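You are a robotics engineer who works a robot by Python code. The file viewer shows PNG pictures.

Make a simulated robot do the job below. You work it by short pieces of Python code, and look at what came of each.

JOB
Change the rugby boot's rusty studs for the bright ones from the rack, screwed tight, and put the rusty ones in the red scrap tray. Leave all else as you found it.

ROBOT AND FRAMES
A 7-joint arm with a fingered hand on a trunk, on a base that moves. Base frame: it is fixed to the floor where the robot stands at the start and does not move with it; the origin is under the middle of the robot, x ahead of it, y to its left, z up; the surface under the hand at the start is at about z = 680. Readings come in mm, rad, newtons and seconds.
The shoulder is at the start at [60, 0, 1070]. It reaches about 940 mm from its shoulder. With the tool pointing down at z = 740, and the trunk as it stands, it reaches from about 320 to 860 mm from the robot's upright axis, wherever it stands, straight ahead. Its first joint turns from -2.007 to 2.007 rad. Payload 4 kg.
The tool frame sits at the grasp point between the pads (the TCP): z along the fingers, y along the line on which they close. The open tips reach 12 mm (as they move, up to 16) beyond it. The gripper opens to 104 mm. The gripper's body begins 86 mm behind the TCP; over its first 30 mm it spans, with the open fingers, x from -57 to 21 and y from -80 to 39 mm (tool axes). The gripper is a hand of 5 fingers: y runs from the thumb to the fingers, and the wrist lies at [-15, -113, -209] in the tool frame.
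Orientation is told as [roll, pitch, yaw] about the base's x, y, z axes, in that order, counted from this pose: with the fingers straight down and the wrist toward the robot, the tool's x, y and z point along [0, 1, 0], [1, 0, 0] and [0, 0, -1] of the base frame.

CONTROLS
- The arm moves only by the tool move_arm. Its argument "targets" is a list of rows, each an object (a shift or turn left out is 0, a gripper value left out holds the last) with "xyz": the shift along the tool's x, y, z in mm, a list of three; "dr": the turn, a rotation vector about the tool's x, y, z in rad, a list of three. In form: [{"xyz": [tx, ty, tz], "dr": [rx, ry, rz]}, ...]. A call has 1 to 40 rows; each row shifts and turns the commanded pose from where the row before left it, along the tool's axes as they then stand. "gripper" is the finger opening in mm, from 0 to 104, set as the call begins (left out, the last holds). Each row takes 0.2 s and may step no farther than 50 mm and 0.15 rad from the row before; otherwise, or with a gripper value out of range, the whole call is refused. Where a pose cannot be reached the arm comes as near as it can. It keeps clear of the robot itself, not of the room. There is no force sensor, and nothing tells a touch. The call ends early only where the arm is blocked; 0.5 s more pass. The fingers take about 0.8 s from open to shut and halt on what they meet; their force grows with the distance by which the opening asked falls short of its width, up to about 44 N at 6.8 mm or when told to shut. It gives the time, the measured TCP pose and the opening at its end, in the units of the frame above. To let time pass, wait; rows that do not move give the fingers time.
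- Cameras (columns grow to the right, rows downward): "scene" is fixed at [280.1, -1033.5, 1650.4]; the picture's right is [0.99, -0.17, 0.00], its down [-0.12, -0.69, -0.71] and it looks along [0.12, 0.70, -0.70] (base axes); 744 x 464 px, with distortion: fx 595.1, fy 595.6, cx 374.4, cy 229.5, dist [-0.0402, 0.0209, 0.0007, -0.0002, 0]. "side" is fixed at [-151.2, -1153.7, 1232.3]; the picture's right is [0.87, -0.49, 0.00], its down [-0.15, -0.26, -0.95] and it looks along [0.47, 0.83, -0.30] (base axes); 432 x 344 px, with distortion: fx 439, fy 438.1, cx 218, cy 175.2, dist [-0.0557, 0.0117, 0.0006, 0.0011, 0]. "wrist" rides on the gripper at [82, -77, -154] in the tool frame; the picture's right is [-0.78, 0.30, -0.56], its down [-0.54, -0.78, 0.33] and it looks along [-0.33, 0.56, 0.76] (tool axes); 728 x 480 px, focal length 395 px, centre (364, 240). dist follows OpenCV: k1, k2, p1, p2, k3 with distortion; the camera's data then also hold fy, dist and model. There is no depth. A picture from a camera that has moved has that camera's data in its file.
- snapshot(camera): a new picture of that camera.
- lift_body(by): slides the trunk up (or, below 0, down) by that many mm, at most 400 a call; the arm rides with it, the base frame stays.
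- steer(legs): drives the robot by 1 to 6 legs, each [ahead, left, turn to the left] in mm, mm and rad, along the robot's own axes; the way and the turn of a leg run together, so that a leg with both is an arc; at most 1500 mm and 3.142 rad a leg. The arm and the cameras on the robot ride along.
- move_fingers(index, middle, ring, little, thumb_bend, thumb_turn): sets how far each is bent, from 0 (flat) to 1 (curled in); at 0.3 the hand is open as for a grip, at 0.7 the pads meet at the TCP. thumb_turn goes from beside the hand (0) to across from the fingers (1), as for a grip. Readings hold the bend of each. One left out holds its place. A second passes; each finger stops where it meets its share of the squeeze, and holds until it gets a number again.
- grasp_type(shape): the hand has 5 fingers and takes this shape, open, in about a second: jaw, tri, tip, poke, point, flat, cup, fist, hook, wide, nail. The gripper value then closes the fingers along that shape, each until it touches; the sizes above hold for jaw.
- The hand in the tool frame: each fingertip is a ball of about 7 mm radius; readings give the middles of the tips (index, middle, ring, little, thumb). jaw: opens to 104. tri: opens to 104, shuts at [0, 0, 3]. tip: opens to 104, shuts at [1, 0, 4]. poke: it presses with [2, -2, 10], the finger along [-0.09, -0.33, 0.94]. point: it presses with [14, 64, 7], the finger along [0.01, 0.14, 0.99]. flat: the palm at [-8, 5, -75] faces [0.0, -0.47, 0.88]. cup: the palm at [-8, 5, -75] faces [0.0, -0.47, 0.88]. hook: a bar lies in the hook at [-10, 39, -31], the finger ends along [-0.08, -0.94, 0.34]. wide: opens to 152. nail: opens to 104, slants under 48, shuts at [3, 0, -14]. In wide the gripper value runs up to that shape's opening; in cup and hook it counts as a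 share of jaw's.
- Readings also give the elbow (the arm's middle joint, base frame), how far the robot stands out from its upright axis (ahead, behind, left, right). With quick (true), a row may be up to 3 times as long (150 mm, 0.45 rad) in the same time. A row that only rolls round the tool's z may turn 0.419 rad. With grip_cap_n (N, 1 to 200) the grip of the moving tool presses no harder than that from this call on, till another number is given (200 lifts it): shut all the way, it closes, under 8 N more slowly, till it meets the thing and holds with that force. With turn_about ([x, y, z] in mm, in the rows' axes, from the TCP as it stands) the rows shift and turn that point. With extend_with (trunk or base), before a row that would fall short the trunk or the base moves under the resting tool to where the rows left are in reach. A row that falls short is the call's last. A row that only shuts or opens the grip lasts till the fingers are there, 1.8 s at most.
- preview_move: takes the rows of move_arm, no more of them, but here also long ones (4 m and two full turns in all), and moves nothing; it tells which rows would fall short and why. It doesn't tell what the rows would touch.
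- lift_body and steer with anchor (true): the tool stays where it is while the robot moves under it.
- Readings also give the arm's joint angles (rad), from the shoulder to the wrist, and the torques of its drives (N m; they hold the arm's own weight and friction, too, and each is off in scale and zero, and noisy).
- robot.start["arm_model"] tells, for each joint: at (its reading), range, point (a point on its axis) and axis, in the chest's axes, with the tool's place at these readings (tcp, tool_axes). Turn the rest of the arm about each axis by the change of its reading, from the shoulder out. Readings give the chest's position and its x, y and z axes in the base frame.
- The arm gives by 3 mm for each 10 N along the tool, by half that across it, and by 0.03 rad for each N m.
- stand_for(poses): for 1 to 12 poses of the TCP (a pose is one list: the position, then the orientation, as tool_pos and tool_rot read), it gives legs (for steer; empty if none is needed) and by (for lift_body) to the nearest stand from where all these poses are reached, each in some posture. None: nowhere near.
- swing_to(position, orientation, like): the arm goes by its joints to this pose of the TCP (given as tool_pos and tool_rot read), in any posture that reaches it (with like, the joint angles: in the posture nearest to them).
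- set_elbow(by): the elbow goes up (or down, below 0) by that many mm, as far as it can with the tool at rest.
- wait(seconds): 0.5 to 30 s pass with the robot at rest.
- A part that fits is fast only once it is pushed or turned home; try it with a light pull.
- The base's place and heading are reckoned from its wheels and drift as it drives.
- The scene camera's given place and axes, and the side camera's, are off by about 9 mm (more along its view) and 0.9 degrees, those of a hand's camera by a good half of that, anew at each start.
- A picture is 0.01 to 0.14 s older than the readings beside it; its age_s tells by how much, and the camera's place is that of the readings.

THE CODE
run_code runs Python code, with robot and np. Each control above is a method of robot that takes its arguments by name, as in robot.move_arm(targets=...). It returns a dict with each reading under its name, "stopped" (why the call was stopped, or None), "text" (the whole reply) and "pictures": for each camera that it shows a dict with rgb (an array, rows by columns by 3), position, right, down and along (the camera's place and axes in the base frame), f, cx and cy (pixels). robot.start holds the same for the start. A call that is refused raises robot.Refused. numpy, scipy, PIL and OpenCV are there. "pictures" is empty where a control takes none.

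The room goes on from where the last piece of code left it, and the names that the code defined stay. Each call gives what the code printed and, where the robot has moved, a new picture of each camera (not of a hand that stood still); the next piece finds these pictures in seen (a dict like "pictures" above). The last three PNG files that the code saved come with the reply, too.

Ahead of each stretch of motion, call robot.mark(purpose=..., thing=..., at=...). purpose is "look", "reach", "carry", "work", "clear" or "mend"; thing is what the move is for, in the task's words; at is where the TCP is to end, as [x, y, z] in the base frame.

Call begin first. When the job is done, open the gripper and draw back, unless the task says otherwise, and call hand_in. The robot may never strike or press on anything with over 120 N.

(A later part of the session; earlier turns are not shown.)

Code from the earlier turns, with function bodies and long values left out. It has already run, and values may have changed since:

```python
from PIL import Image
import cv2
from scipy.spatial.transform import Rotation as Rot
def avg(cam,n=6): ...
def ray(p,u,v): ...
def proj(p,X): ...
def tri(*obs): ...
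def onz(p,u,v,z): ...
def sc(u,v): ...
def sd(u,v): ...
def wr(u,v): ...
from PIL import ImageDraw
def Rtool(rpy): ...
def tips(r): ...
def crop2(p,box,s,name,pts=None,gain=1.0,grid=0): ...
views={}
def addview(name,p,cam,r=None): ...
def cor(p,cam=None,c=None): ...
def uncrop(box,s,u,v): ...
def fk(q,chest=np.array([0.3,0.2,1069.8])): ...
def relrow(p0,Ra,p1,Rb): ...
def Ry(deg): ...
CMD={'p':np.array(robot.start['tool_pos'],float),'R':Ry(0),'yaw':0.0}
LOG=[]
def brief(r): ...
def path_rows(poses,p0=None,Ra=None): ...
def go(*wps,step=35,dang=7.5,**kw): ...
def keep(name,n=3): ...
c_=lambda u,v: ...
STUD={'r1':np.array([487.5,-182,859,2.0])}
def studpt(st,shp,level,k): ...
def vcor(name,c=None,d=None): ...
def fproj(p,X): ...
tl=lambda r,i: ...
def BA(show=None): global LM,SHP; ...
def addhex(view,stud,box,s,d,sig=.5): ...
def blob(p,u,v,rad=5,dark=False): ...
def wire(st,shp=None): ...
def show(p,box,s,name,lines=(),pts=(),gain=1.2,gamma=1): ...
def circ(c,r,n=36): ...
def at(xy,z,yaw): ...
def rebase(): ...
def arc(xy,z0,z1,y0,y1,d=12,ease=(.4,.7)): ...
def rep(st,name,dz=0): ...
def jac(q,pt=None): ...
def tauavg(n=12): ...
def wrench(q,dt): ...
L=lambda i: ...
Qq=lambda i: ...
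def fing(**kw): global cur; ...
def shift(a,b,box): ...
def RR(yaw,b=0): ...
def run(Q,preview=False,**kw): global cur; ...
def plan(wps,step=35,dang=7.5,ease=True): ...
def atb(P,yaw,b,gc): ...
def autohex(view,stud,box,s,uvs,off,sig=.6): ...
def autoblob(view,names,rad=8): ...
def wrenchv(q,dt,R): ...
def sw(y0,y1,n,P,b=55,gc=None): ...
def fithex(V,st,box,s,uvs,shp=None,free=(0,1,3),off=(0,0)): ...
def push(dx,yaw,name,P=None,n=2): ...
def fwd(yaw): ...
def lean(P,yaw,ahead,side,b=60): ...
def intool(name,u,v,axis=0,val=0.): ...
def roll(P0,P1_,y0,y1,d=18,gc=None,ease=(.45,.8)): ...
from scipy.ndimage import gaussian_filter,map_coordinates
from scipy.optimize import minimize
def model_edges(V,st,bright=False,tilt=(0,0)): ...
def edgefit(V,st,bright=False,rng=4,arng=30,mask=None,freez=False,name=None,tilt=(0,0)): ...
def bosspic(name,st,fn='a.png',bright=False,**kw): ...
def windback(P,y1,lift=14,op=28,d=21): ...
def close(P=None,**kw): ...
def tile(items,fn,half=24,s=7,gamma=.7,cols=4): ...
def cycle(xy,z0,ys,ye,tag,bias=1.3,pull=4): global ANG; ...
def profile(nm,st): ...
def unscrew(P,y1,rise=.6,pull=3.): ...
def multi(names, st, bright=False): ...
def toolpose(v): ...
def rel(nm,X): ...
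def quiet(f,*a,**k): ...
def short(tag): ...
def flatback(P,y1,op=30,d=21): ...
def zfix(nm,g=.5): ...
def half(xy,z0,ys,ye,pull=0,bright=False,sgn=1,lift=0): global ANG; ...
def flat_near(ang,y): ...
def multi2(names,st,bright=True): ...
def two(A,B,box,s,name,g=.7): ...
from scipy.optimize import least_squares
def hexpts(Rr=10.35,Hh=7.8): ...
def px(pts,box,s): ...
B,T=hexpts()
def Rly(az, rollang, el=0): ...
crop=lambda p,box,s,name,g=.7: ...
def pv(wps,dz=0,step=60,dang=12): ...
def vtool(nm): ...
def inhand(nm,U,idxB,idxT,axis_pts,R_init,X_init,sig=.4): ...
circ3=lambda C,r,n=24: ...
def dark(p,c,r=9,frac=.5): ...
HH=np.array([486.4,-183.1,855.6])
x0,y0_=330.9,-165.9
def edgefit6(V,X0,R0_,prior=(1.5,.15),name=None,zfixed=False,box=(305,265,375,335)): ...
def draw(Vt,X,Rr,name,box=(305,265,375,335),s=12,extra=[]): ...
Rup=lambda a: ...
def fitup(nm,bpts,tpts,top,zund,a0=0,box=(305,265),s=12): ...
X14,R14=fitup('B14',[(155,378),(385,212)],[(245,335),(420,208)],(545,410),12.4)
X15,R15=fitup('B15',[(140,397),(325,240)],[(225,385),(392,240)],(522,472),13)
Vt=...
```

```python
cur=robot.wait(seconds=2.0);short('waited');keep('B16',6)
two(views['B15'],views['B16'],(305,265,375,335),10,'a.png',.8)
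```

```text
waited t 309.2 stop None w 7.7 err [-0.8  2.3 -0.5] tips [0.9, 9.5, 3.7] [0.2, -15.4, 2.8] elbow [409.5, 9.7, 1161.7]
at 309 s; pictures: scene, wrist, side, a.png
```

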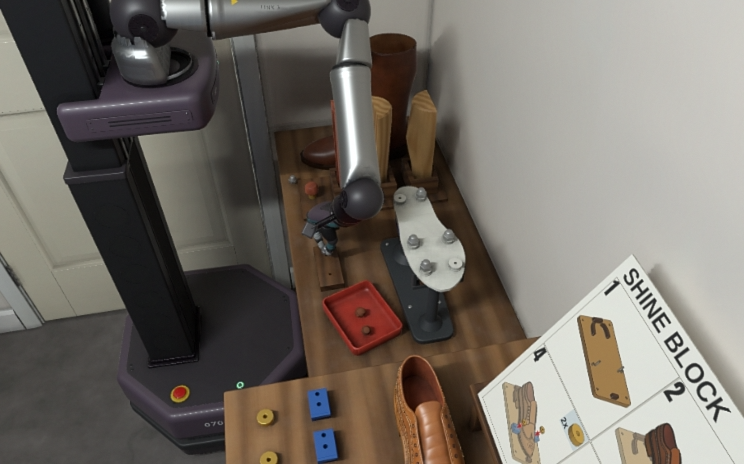

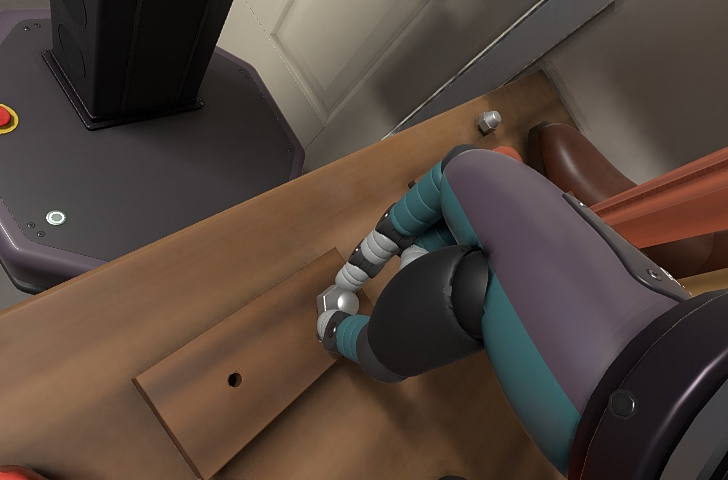

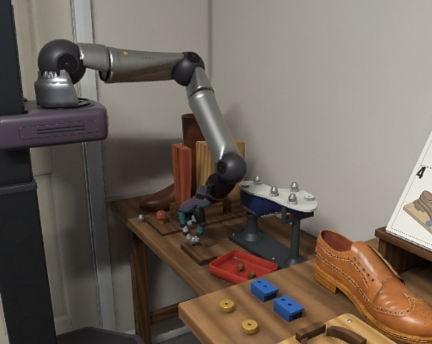

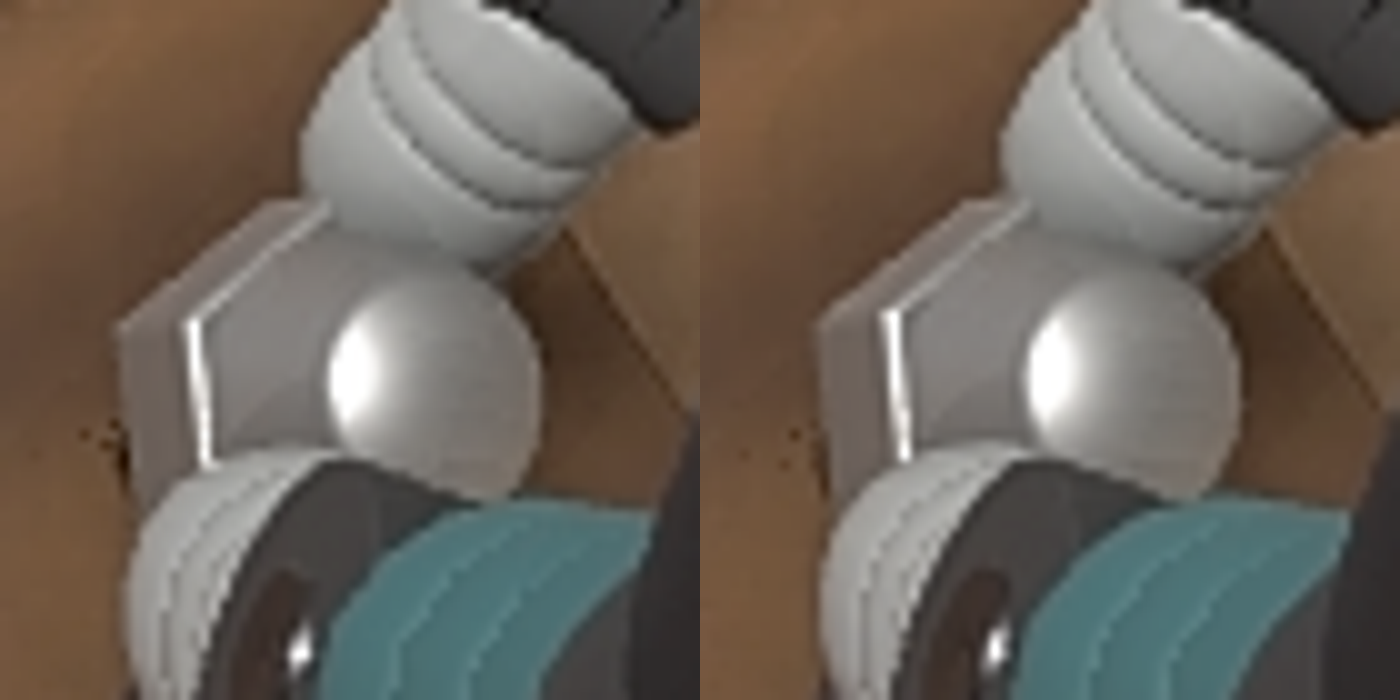

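```python
def grads(V,sg=.6):
    I=V['rgb'].astype(float);I=np.log(np.minimum(I,190)+25);I=np.stack([gaussian_filter(I[...,c],sg) for c in range(3)],-1)
    return np.gradient(I,axis=(0,1))
def studedges(V,X,Rr,sp,masks,n=10):
    Rh_,Hh,rt,ht=sp;Bm,Tm=hexpts(Rh_,Hh);cam=(V['position']-X)@Rr
    an=np.radians(60*np.arange(6)+30);fr=[(cam-Bm[k])@np.array([np.cos(an[k]),np.sin(an[k]),0])>8 for k in range(6)]
    t=np.linspace(0,2*np.pi,41);C0=np.c_[8.8*np.cos(t),8.8*np.sin(t),0*t+Hh];C1=np.c_[rt*np.cos(t),rt*np.sin(t),0*t+ht]
    pj=lambda Y:fproj(V,Y@Rr.T+X);hull=cv2.convexHull(np.r_[pj(C0),pj(C1)].astype(np.float32));E=[]
    def seg(A,B_,n,w,test=False):
        for s in (np.arange(n)+.5)/n:
            Y=A+(B_-A)*(.1+.8*s if n>1 else s);p=pj(Y);d=pj(B_)-pj(A)
            if any(np.hypot(*(p-m[:2]))<m[2] for m in masks): continue
            if test and cv2.pointPolygonTest(hull,(float(p[0]),float(p[1])),True)>-.3: continue
            E.append((*Y,*(np.array([-d[1],d[0]])/np.linalg.norm(d)),w*np.linalg.norm(d)/n))
    for k in range(6):
        k1=(k+1)%6
        if fr[k]: seg(Bm[k],Bm[k1],n,1);seg(Tm[k],Tm[k1],n,.3)
        else: seg(Tm[k],Tm[k1],n,1,True)
        if fr[k] or fr[k-1]: seg(Bm[k],Tm[k],4,.7)
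    for k in range(40): seg(C1[k],C1[k+1],1,.7)
    return np.array(E)
def fit6(V,X0,R0_,sp,masks=(),free='xyrrr',zsig=.7,tsig=.3,shape=False):
    gy,gx=grads(V)
    def unpack(x):
        s=np.array(sp,float)
        if shape: s[2:]+=x[6:8]
        return X0+x[:3],Rot.from_rotvec(x[3:6]/10).as_matrix()@R0_,s
    def cost(x):
        X,Rr,s=unpack(x);E=studedges(V,X,Rr,s,masks,6);p=fproj(V,E[:,:3]@Rr.T+X);g=0
        for c in range(3): g=g+(map_coordinates(gx[...,c],[p[:,1],p[:,0]],order=1)*E[:,3]+map_coordinates(gy[...,c],[p[:,1],p[:,0]],order=1)*E[:,4])**2
        return -(np.tanh(np.sqrt(g)/.2)*E[:,5]).sum()/E[:,5].sum()+.01*((x[2]/zsig)**2+((x[3]/10/tsig)**2+(x[4]/10/tsig)**2))
    n=8 if shape else 6;best=None;rs=np.random.RandomState(0)
    for i in range(3):
        x0=(best.x if best else np.zeros(n))+(rs.randn(n)*.15 if i else 0)
        o=minimize(cost,x0,method='Nelder-Mead',options=dict(xatol=.03,fatol=2e-4,maxfev=450,initial_simplex=np.r_[[x0],x0+.35*np.eye(n)]))
        if best is None or o.fun<best.fun: best=o
    X,Rr,s=unpack(best.x);print('score',round(-best.fun,2),'X',X.round(1),'axis',Rr[:,2].round(3),'sp',s.round(2));return X,Rr,s
def drawE(V,X,Rr,sp,masks,name,box=(305,265,375,335),s=12):
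    show(V,box,s,name,gamma=.8,gain=1.05);im=Image.open(name);d=ImageDraw.Draw(im)
    for p in fproj(V,studedges(V,X,Rr,sp,masks)[:,:3]@Rr.T+X):
        x,y=(p+.5-box[:2])*s;d.ellipse([x-2,y-2,x+2,y+2],fill=(0,255,0))
    im.save(name)
SP=[10.35,7.8,5.8,16.0]
V10=vtool('B10');X10,R10,SP=fit6(V10,np.array([-.8,-1,12.3]),Rup(120-91),SP,tsig=.005,shape=True)
drawE(V10,X10,R10,SP,(),'b.png')
```

```text
score 0.6 X [-0.8 -0.9 12.3] axis [ 0. -0. -1.] sp [10.35  7.8   6.   15.82]
at 309 s; pictures: b.png
```

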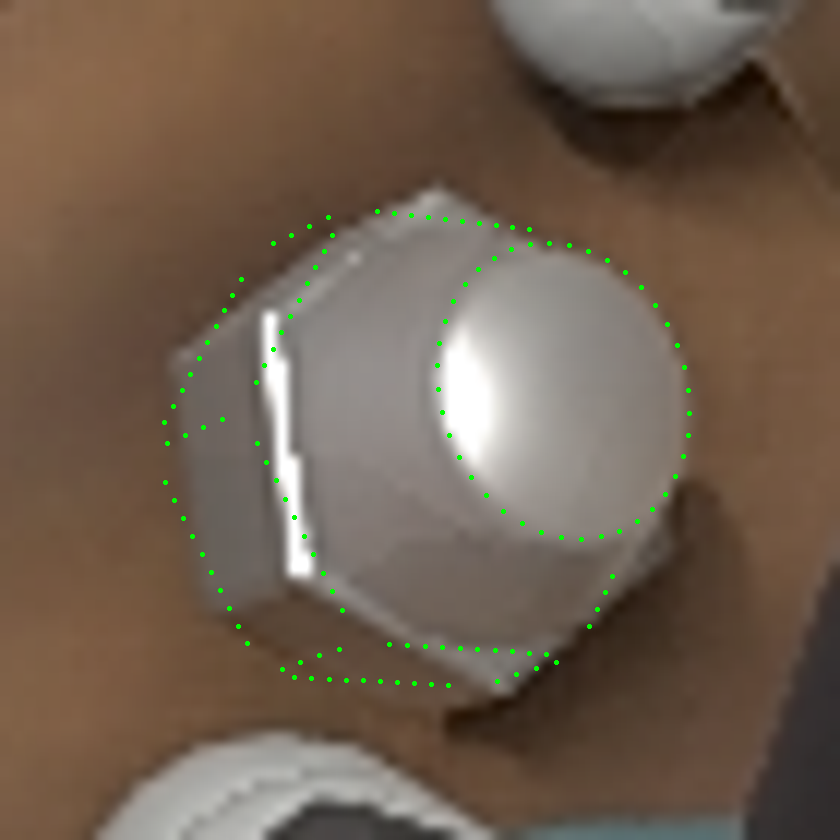

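```python
SP=[10.35,7.8,6.0,15.8]
X10,R10,SP=fit6(V10,np.array([-.8,-1,12.3]),Rup(0),SP,tsig=.005,shape=True)
drawE(V10,X10,R10,SP,(),'b.png')
MK=[(347.5,278.5,13.5),(332,323,15),(345,328,16),(356,329,15),(366,330,15)]
V16=vtool('B16');X16,R16=X15,R15
X16,R16,_=fit6(V16,X15,R15,SP,MK,zsig=1.5);drawE(V16,X16,R16,SP,MK,'a.png')
print('tip',(X16-5.6*R16[:,2]).round(1))
```

```text
score 0.77 X [-0.9 -1.1 12.1] axis [ 0. -0. -1.] sp [10.35  7.8   6.02 15.7 ]
score 0.88 X [-0.5 -1.3 13.7] axis [-0.031 -0.165 -0.986] sp [10.35  7.8   6.02 15.7 ]
tip [-0.3 -0.4 19.2]
at 309 s; pictures: b.png, a.png
```

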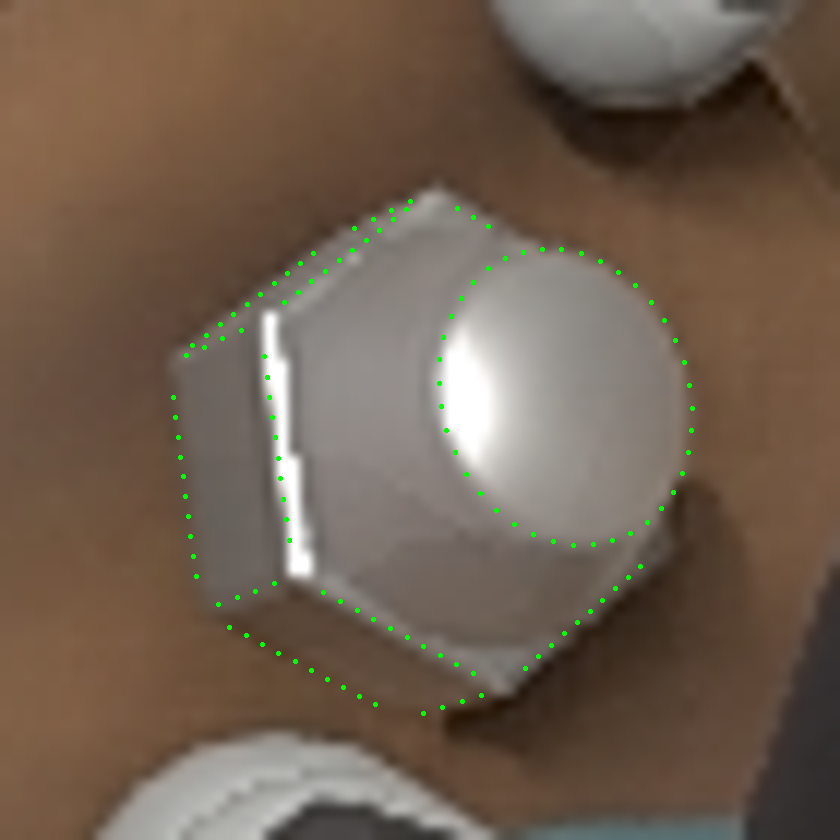

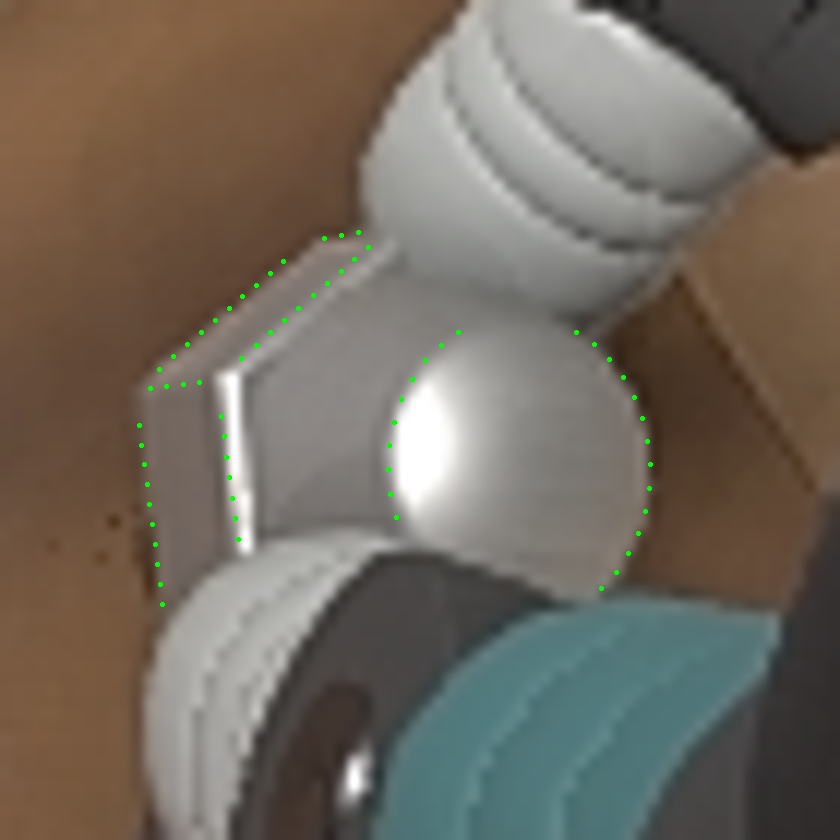

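```python
CMD['c']=0.
def RC(yaw,b=0,c=0): return RR(yaw,b)@Rot.from_euler('x',c,degrees=True).as_matrix()
def run(Q,preview=False,**kw):
    global cur
    Q=[tuple(q)+(0.,)*(6-len(q)) for q in Q]
    rows=path_rows([(np.array(q[:3]),RC(*q[3:])) for q in Q])
    if preview:
        r=robot.preview_move(targets=rows);print(r['text']);return r
    r=robot.move_arm(targets=rows,**kw);cur=r
    q=Q[-1];CMD.update(p=np.array(q[:3],float),yaw=float(q[3]),b=float(q[4]),c=float(q[5]),R=RC(*q[3:]))
    LOG.append((dict(CMD),{k:v for k,v in r.items() if k!='pictures'}));brief(r);return r
def here(): return (*CMD['p'],CMD['yaw'],CMD['b'],CMD['c'])
def plan(wps,step=35,dang=7.5,ease=True):
    Q=np.array([here()]+[list(w)+[0.]*(6-len(w)) for w in wps],float)
    L=np.array([max(np.linalg.norm(b[:3]-a[:3])/step,np.linalg.norm(b[3:]-a[3:])/dang,1e-6) for a,b in zip(Q[:-1],Q[1:])])
    s=np.r_[0,np.cumsum(L)];n=max(int(np.ceil(s[-1]+(1 if ease and s[-1]>1 else 0))),1)
    w=np.ones(n)
    if ease and n>2: w[0]=w[-1]=.5
    u=np.cumsum(w)/w.sum()*s[-1]
    return np.stack([np.interp(u,s,Q[:,i]) for i in range(6)],1)
def close(P=None,**kw): return run([here()],gripper=0,**kw)
def atc(P,yaw,b,c,g): return (*(np.array(P,float)-RC(yaw,b,c)@np.array(g,float)),yaw,b,c)
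def bc(s): 
    c=np.degrees(np.arctan2(s[1],s[2]));return np.degrees(np.arcsin(s[0])),c
sh=-R16[:,2];TIP=X16+5.6*sh;b_,c_=bc(sh);print(b_,c_,RC(150,b_,c_)@sh)
Q=plan([atc([338,-166,745],122,0,2,TIP),atc([365,-169,830],130,1,5,TIP),atc([410,-175,876],138,b_,8,TIP),atc([460,-181,884],146,b_,c_,TIP),atc(HH+[0,0,21],150,b_,c_,TIP)],step=24,dang=5)
print(len(Q));r=quiet(run,Q,preview=True);print(r['text'][:200])
if r['text'].startswith('every'):
    run(Q);keep('B17',6);V=vcor('B17');p,R=toolpose(views['B17'])
    show(V,(270,240,390,360),8,'a.png',lines=circ3(HH,12)+circ3(HH,2.5),gamma=1.6,gain=1.05)
```

```text
1.800325436604241 9.529672867261693 [-2.36146688e-17  2.98031272e-18 -1.00000000e+00]
13
every row is in reach
fingertips at the last pose, as now bent (base frame): [[475.0, -178.0, 890.0], [480.0, -172.0, 954.0], [490.0, -159.0, 961.0], [495.0, -148.0, 968.0], [497.0, -189.0, 895.0]]
stopped None t 313.1 pos [483.1, -179.3, 895.4] rot(deg) [ -1.6   9.7 149.7] w 7.8 | cmd [ 482.8 -182.1  895.5] 150.0
  tips [[0.9, 9.5, 3.7], [-8.3, -2.1, -59.1], [-24.8, -4.9, -64.6], [-37.1, -4.7, -71.6], [0.2, -15.4, 2.8]] bend [0.66, 1.0, 1.0, 1.0, 0.65, 1.0]
  q [-0.206, 1.363, -1.107, 1.382, -2.098, -1.597, -0.506] tau [0.03, -20.1, -6.37, -2.46, -0.38, -0.74, -0.03] elbow [395.9, 70.1, 1261.1] chest [2.5, 0.5, 1186.1]
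at 313 s; pictures: scene, wrist, side, a.png
```

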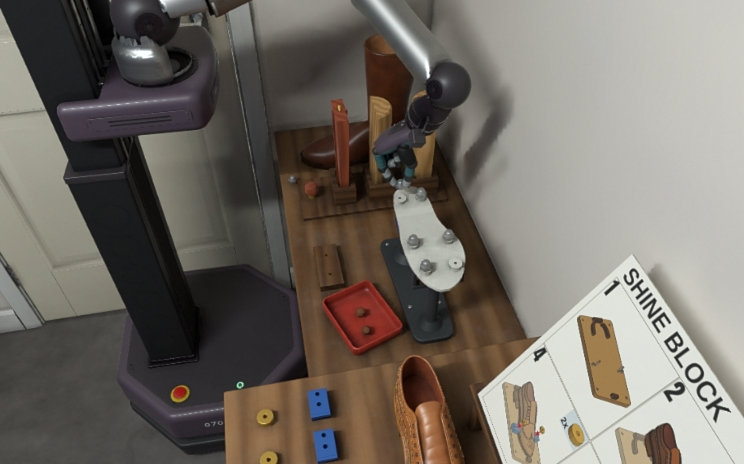

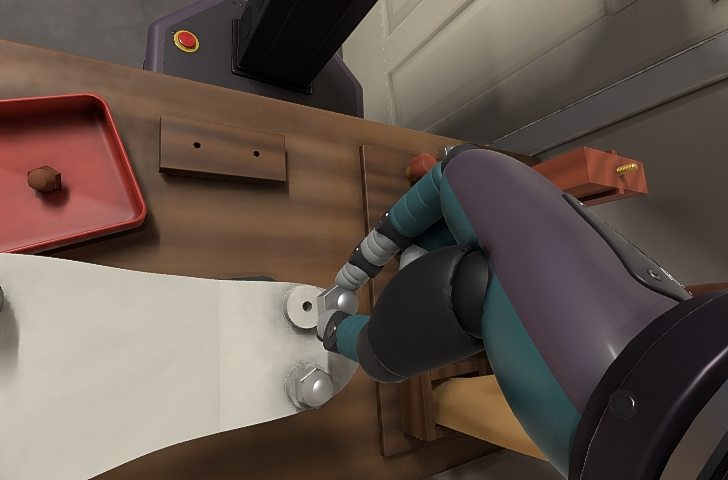

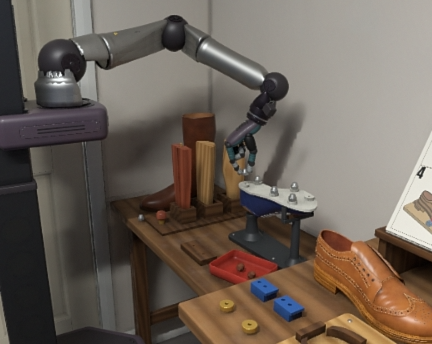

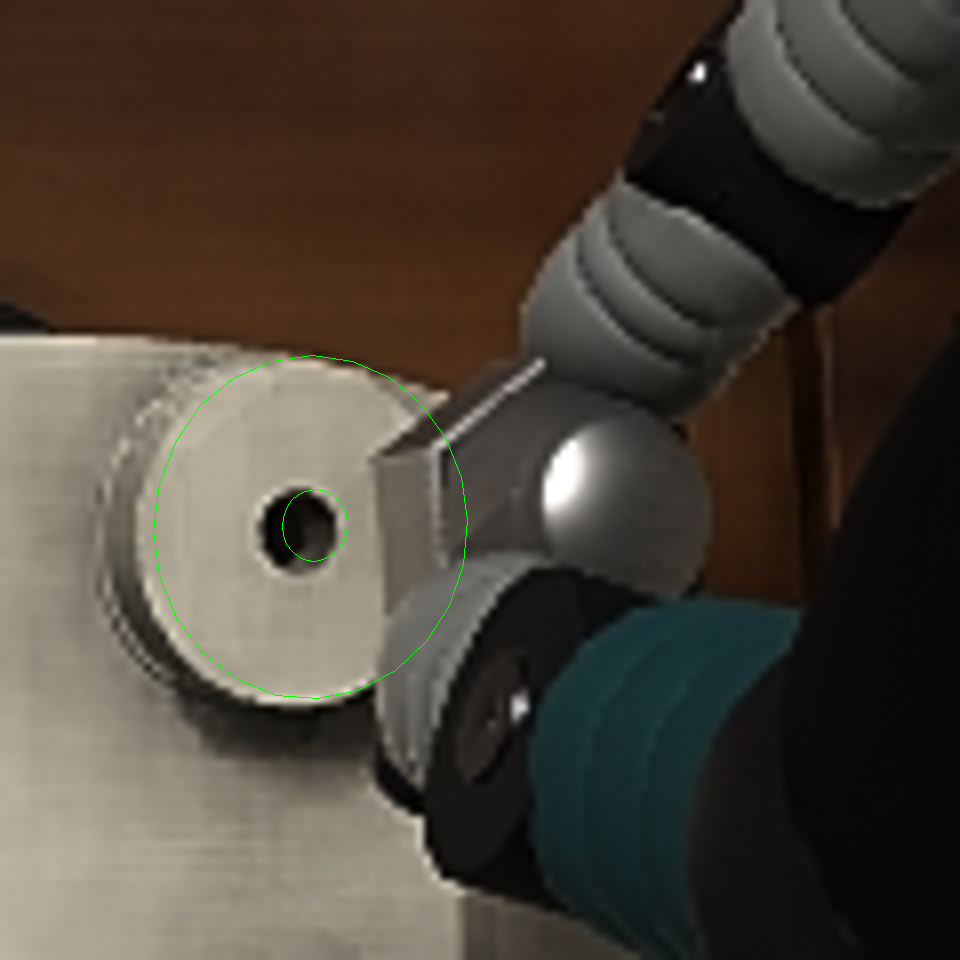

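```python
V17=vtool('B17');X17,R17,_=fit6(V17,X16,R16,SP,MK,zsig=.7);drawE(V17,X17,R17,SP,MK,'a.png')
sh=-R17[:,2];TIP=X17+5.6*sh;print('TIP',TIP.round(1),'bc',bc(sh))
hc=dark(V,(307,306),9);print(hc)
zs=[p[2],cur['tool_pos'][2],CMD['p'][2]];print('z',zs)
for dz in(-1,0,1):
    Hh=onz(V,*hc,855.6+(p[2]-np.mean(zs))+dz);print(dz,'hole',Hh,'tip',(p+R@TIP).round(1),'d',(Hh-(p+R@TIP)).round(1))
print('axis',(R@sh).round(3),'p',p.round(1))
hh2=edgefit(V,[530,-181,855.6,0],True,name='b.png');print(STUD)
```

```text
score 0.73 X [-0.5 -1.9 13.7] axis [-0.027 -0.141 -0.99 ] sp [10.35  7.8   6.02 15.7 ]
TIP [-0.3 -1.1 19.3] bc (np.float64(1.552723177158768), np.float64(8.130147363889954))
[306.68146577 305.55718157]
z [np.float64(895.2964690021871), 895.4, np.float64(895.495823359649)]
-1 hole [ 486.6 -184.   854.5] tip [ 487.7 -181.8  876.5] d [ -1.1  -2.2 -22. ]
0 hole [ 486.6 -184.4  855.5] tip [ 487.7 -181.8  876.5] d [ -1.1  -2.6 -21. ]
1 hole [ 486.6 -184.8  856.5] tip [ 487.7 -181.8  876.5] d [ -1.1  -3.  -20. ]
axis [ 0.026 -0.013 -1.   ] p [ 483.5 -180.3  895.3]
edgefit [ 530.1 -182.8  855.6    1.1] score 0.48
{'r1': array([ 486.76086015, -183.08116227,  855.60471788,    1.67599485]), 'r2': array([ 5.45203454e+02, -3.83534319e+02,  8.72140598e+02,  4.46222997e-02])}
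at 313 s; pictures: a.png, b.png
```

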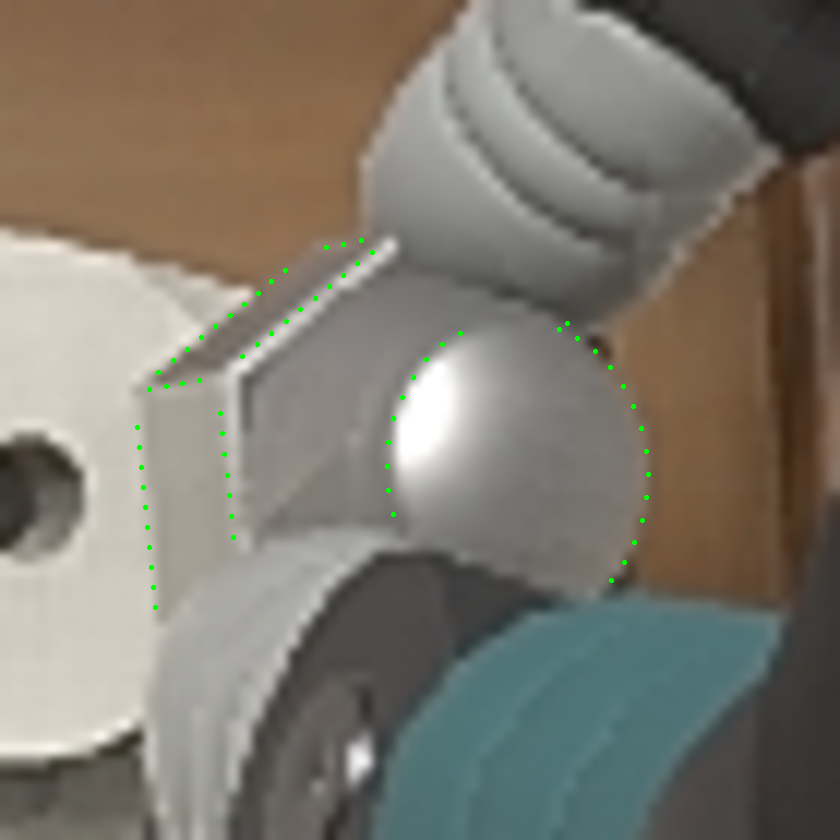

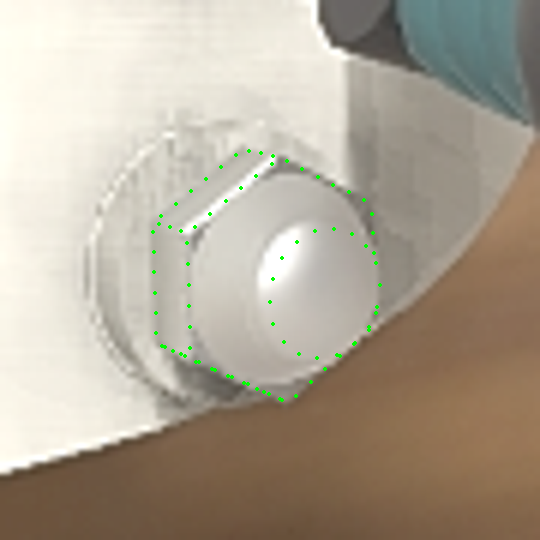

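```python
def rimfit(V,C,r=12.,a0=None,span=70,name=None,masks=()):
    gy,gx=grads(V,.6) if False else np.gradient(gaussian_filter(V['rgb'].astype(float).mean(2),.6))
    to=V['position'][:2]-C[:2];a0=np.arctan2(to[1],to[0]) if a0 is None else a0
    an=a0+np.radians(np.linspace(-span,span,41));D_=np.c_[np.cos(an),np.sin(an),0*an]
    def sc(d):
        P_=C+[d[0],d[1],0]+r*D_;u=fproj(V,P_);n=fproj(V,P_+.5*D_)-u;n/=np.linalg.norm(n,axis=1)[:,None]
        g=-(map_coordinates(gx,[u[:,1],u[:,0]],order=1)*n[:,0]+map_coordinates(gy,[u[:,1],u[:,0]],order=1)*n[:,1])
        ok=np.array([all(np.hypot(*(q-m[:2]))>m[2] for m in masks) for q in u])
        return (np.tanh(g/25)*ok).sum()/len(an)
    g=np.arange(-3,3.01,.25);best=max((sc((a,b)),a,b) for a in g for b in g)
    o=minimize(lambda d:-sc(d),best[1:],method='Nelder-Mead',options=dict(xatol=.02,initial_simplex=np.r_[[best[1:]],best[1:]+.2*np.eye(2)]))
    Cn=C+[*o.x,0];print('rim',Cn.round(1),'score',round(-o.fun,2))
    if name:
        c=fproj(V,Cn);show(V,(int(c[0])-45,int(c[1])-45,int(c[0])+45,int(c[1])+45),9,name,gamma=1.6,gain=1.05);im=Image.open(name);d=ImageDraw.Draw(im)
        for u in fproj(V,Cn+r*D_): x,y=(u+.5-[int(c[0])-45,int(c[1])-45])*9;d.ellipse([x-1.5,y-1.5,x+1.5,y+1.5],fill=(255,0,0))
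        im.save(name)
    return Cn
c17=rimfit(V,np.array([486.6,-184.4,855.5]),12.1,masks=MK,span=100,name='b.png')
b_,c_=bc((-R17[:,2]-R16[:,2])/2);TIP=(X17+X16)/2+5.6*(-R17[:,2]-R16[:,2])/2;print(TIP,b_,c_)
tc=CMD['p']+CMD['R']@TIP;d=np.array([-.6,-1.7,-18])
robot.mark(purpose='work',thing='screw the bright stud into the heel hole',at=[484.,-183.,872.])
run([atc(tc+d*[1,1,f],150,b_,c_,TIP) for f in(.25,.6,.87,1)])
keep('B18',6);V=vcor('B18');p,R=toolpose(views['B18']);zs=[p[2],cur['tool_pos'][2],CMD['p'][2]];print('z',zs)
c18=rimfit(V,np.array([486.6,-184,855.6+p[2]-np.mean(zs)]),12.1,masks=MK,span=75,name='a.png');print('d',(c18-(p+R@TIP)).round(1))
```

```text
rim [ 486.6 -184.2  855.5] score 0.77
[-0.31613744 -0.76006022 19.26459856] 1.676520392099239 8.829865858138726
stopped None t 314.3 pos [483.6, -183.3, 879.5] rot(deg) [ -1.5   9.2 149.7] w 7.8 | cmd [ 482.5 -183.9  877.5] 150.0
  tips [[0.9, 9.5, 3.7], [-8.3, -2.1, -59.1], [-24.8, -4.9, -64.6], [-37.1, -4.7, -71.6], [0.2, -15.4, 2.8]] bend [0.66, 1.0, 1.0, 1.0, 0.65, 1.0]
  q [-0.188, 1.395, -1.089, 1.358, -2.087, -1.585, -0.499] tau [-0.38, -19.68, -6.04, -2.32, -0.22, -0.58, 0.01] elbow [398.0, 63.1, 1248.1] chest [2.5, 0.4, 1186.1]
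z [np.float64(878.5491406429329), 879.5, np.float64(877.54442493499)]
rim [ 485.5 -185.1  855.6] score 0.41
d [-1.1 -0.8 -4.1]
at 314 s; pictures: scene, wrist, side, b.png, a.png
```

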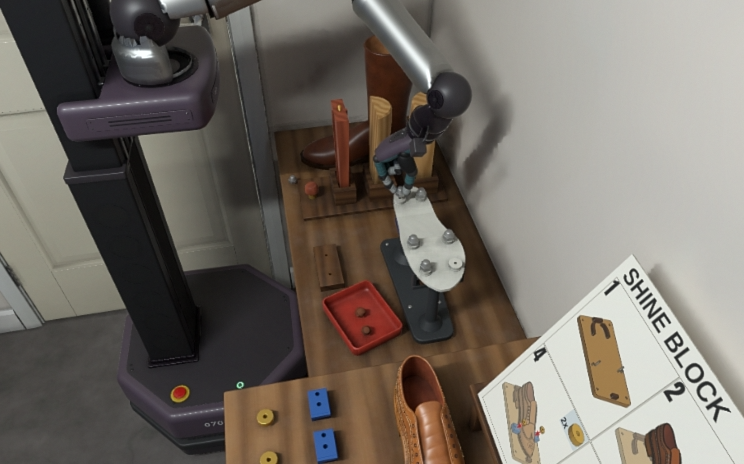

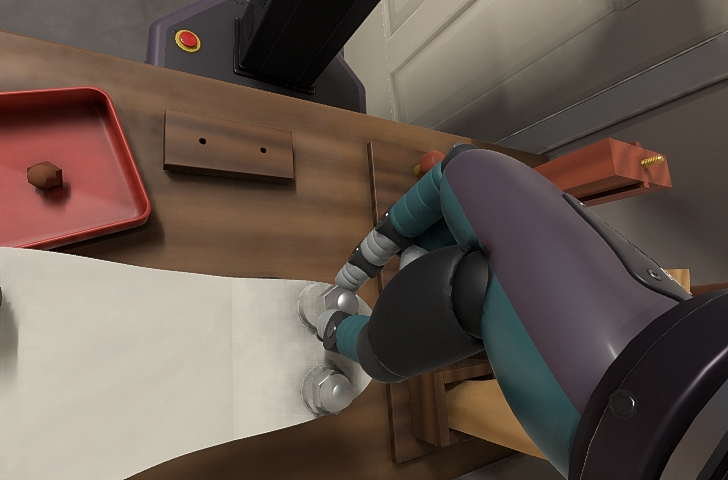

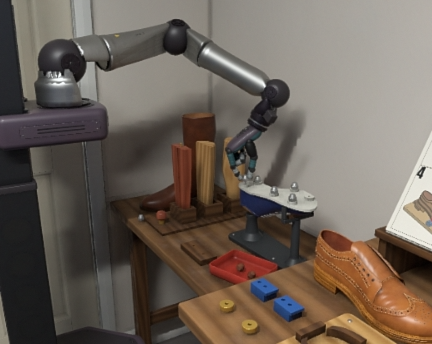

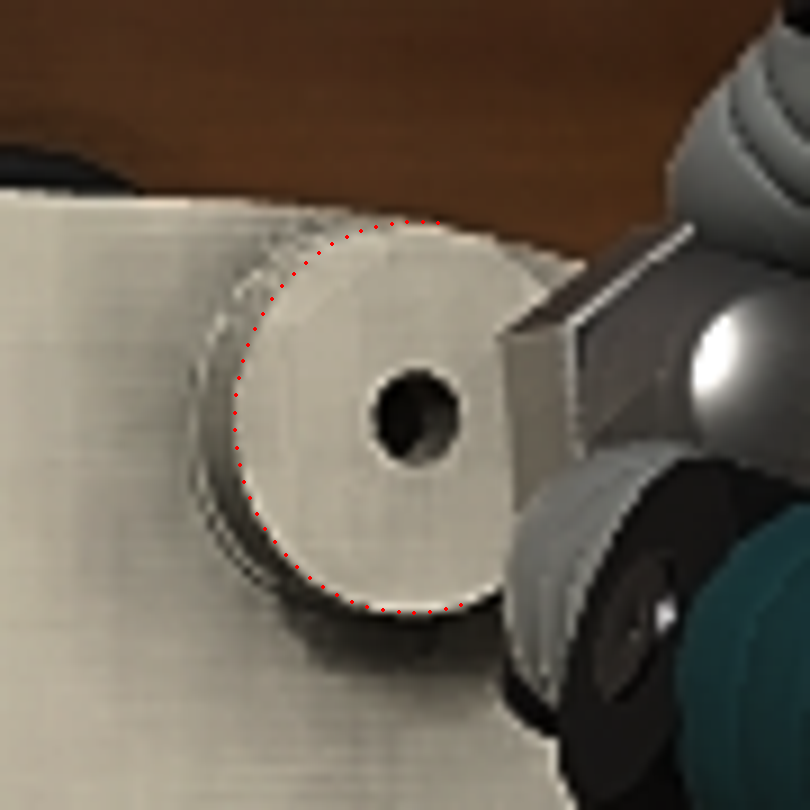

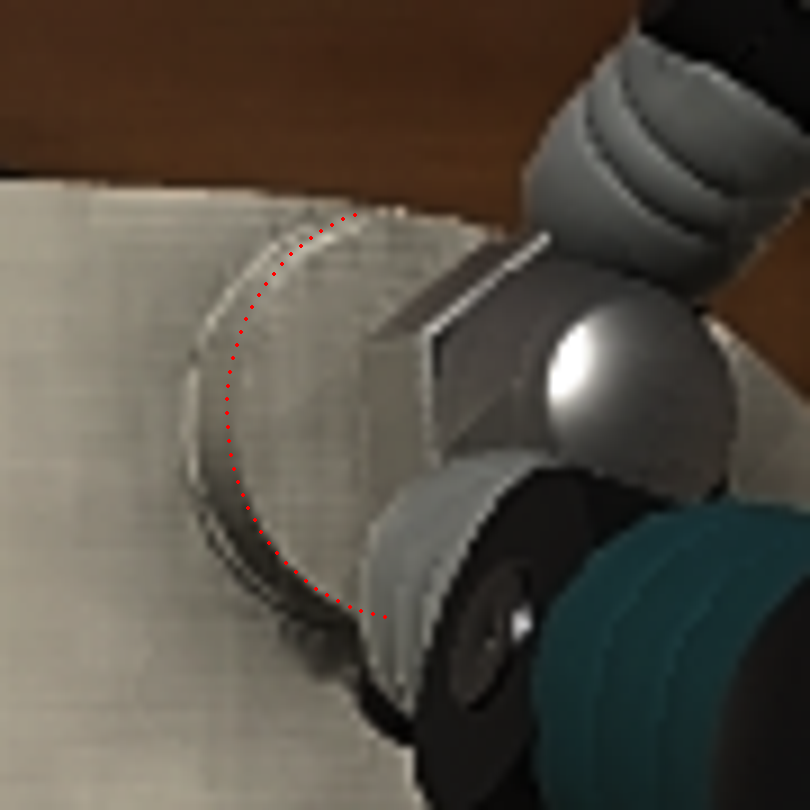

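```python
h2b=quiet(edgefit,V,[530,-182.8,c18[2],1],True);print('via h2',(h2b[:3]-(hh2[:3]-[486.6,-184.3,855.6])-(p+R@TIP)).round(1))
tc=CMD['p']+CMD['R']@TIP;d=np.array([-1.0,-.7,-6.3])
run([atc(tc+d*[1,1,f],150,b_,c_,TIP) for f in(.2,.5,.8,1)])
def look(nm,C,X0=None,R0_=None,fit=True):
    global Xs,Rs_
    keep(nm,6);V=vcor(nm);p,R=toolpose(views[nm]);zs=[p[2],cur['tool_pos'][2],CMD['p'][2]];print('z',np.round(zs,1))
    if fit:
        Xs,Rs_,_=fit6(vtool(nm),Xs,Rs_,SP,MK,zsig=1.);drawE(vtool(nm),Xs,Rs_,SP,MK,'b.png')
    c=rimfit(V,np.array([C[0],C[1],C[2]+p[2]-np.mean(zs[:2])]),12.1,masks=MK,span=75,name='a.png')
    print('underside-boss',(p+R@Xs-c).round(1),'axis',(R@Rs_[:,2]).round(2),'corner az',np.degrees(np.arctan2(*(R@Rs_[:,0])[[1,0]])).round(1))
Xs,Rs_=X17,R17
look('B19',HH)
```

```text
via h2 [-0.8 -0.5 -4.1]
stopped None t 315.7 pos [482.2, -184.5, 872.6] rot(deg) [ -1.5   9.2 149.7] w 8.7 | cmd [ 481.5 -184.6  871.2] 150.0
  tips [[1.6, 10.1, 5.1], [-8.3, -2.1, -59.1], [-24.8, -4.9, -64.6], [-37.1, -4.7, -71.6], [0.2, -15.4, 2.8]] bend [0.65, 1.0, 1.0, 1.0, 0.64, 1.0]
  q [-0.185, 1.407, -1.082, 1.356, -2.08, -1.574, -0.501] tau [-0.75, -19.19, -5.39, -2.06, -0.21, -0.76, -0.02] elbow [398.3, 61.6, 1245.8] chest [2.5, 0.4, 1186.1]
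z [870.5 872.6 871.2]
score 0.47 X [-0.6 -1.8 13.7] axis [-0.029 -0.135 -0.99 ] sp [10.35  7.8   6.02 15.7 ]
rim [ 486.  -184.6  854.5] score 0.26
underside-boss [1.3 0.5 2.7] axis [-0.02  0.02  1.  ] corner az -116.7
at 316 s; pictures: scene, wrist, side, b.png, a.png
```

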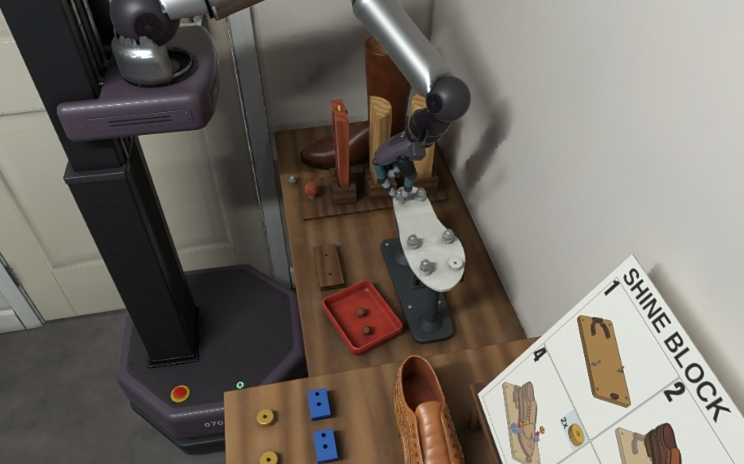

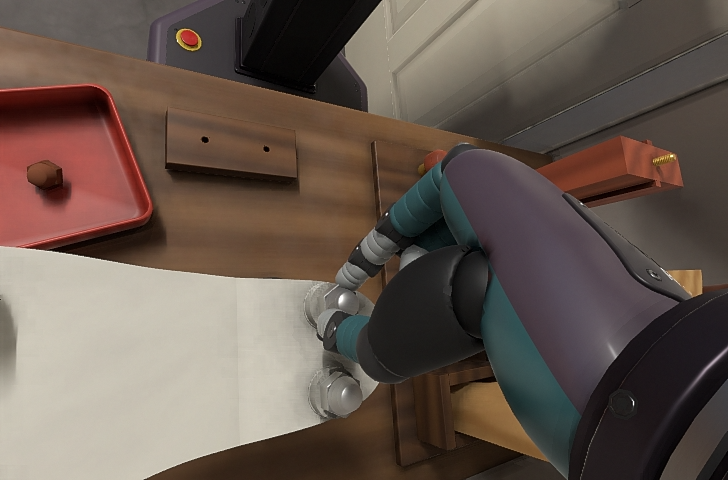

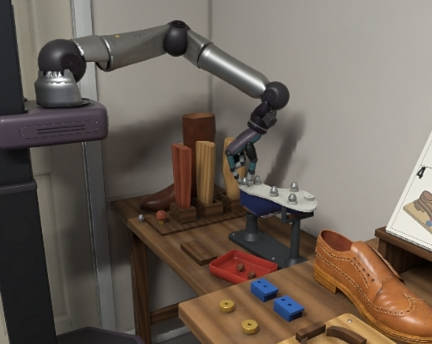

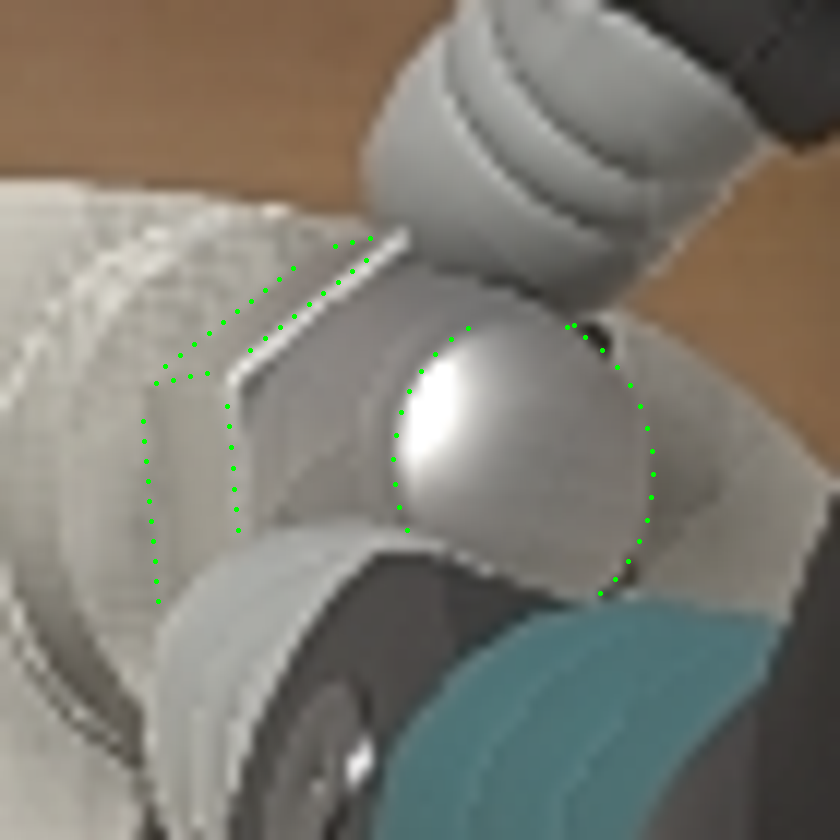

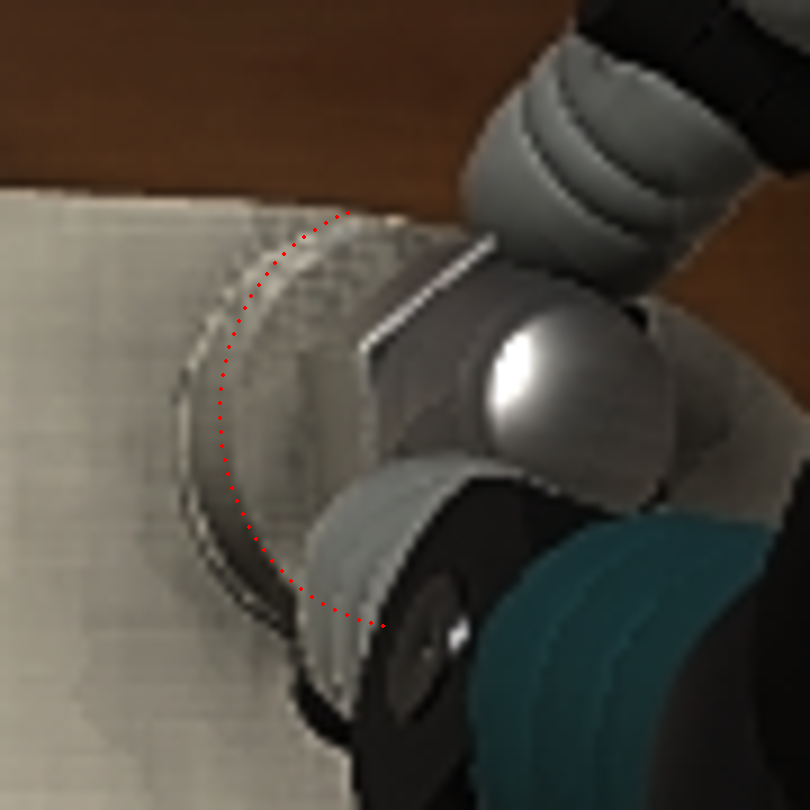

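```python
tc=CMD['p']+CMD['R']@TIP;print(tc.round(1))
def turn(T0,T1,y1,g,d=8.,b1=None,c1=None,pre=None):
    y0,b0,c0=CMD['yaw'],CMD['b'],CMD['c'];b1=b0 if b1 is None else b1;c1=c0 if c1 is None else c1
    n=int(np.ceil(abs(y1-y0)/d+1));w=np.ones(n);w[0]=w[-1]=.5;u=np.cumsum(w)/w.sum()
    return [atc(np.array(T0)+(np.array(T1)-T0)*t,y0+(y1-y0)*t,b0+(b1-b0)*t,c0+(c1-c0)*t,g) for t in u]
T0=tc+[-.3,0,-1.2];T1=np.array([485.7,-184.2,T0[2]-.4])
Q=[atc(T0,150,b_,c_,TIP)]+turn(T0,T1,50,TIP)
r=quiet(run,Q,preview=True);print(r['text'][:100])
if r['text'].startswith('every'):
    run(Q);look('B20',HH)
```

```text
[ 485.1 -185.7  852.3]
every row is in reach
fingertips at the last pose, as now bent (base frame): [[494.0, -172.0, 864.0]
stopped None t 319.3 pos [486.5, -180.3, 870.3] rot(deg) [-1.7  8.8 49.5] w 9.7 | cmd [ 487.4 -180.8  869.6] 50.0
  tips [[0.5, 9.2, 4.8], [-8.3, -2.1, -59.1], [-24.8, -4.9, -64.6], [-37.1, -4.7, -71.6], [0.2, -15.4, 2.8]] bend [0.66, 1.0, 1.0, 1.0, 0.64, 1.0]
  q [-0.131, 1.29, -1.012, 1.696, -1.429, -1.335, 0.696] tau [-0.88, -17.11, -4.76, -1.89, 0.53, -0.02, -0.03] elbow [391.8, 45.2, 1284.5] chest [2.3, 0.4, 1187.9]
z [871.8 870.3 869.6]
score 0.7 X [-0.9 -1.3 13.6] axis [-0.05  -0.141 -0.989] sp [10.35  7.8   6.02 15.7 ]
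rim [ 483.5 -185.5  856.3] score 0.25
underside-boss [2.7 1.6 2.2] axis [ 0.02 -0.    1.  ] corner az 142.3
at 319 s; pictures: scene, wrist, side, b.png, a.png
```

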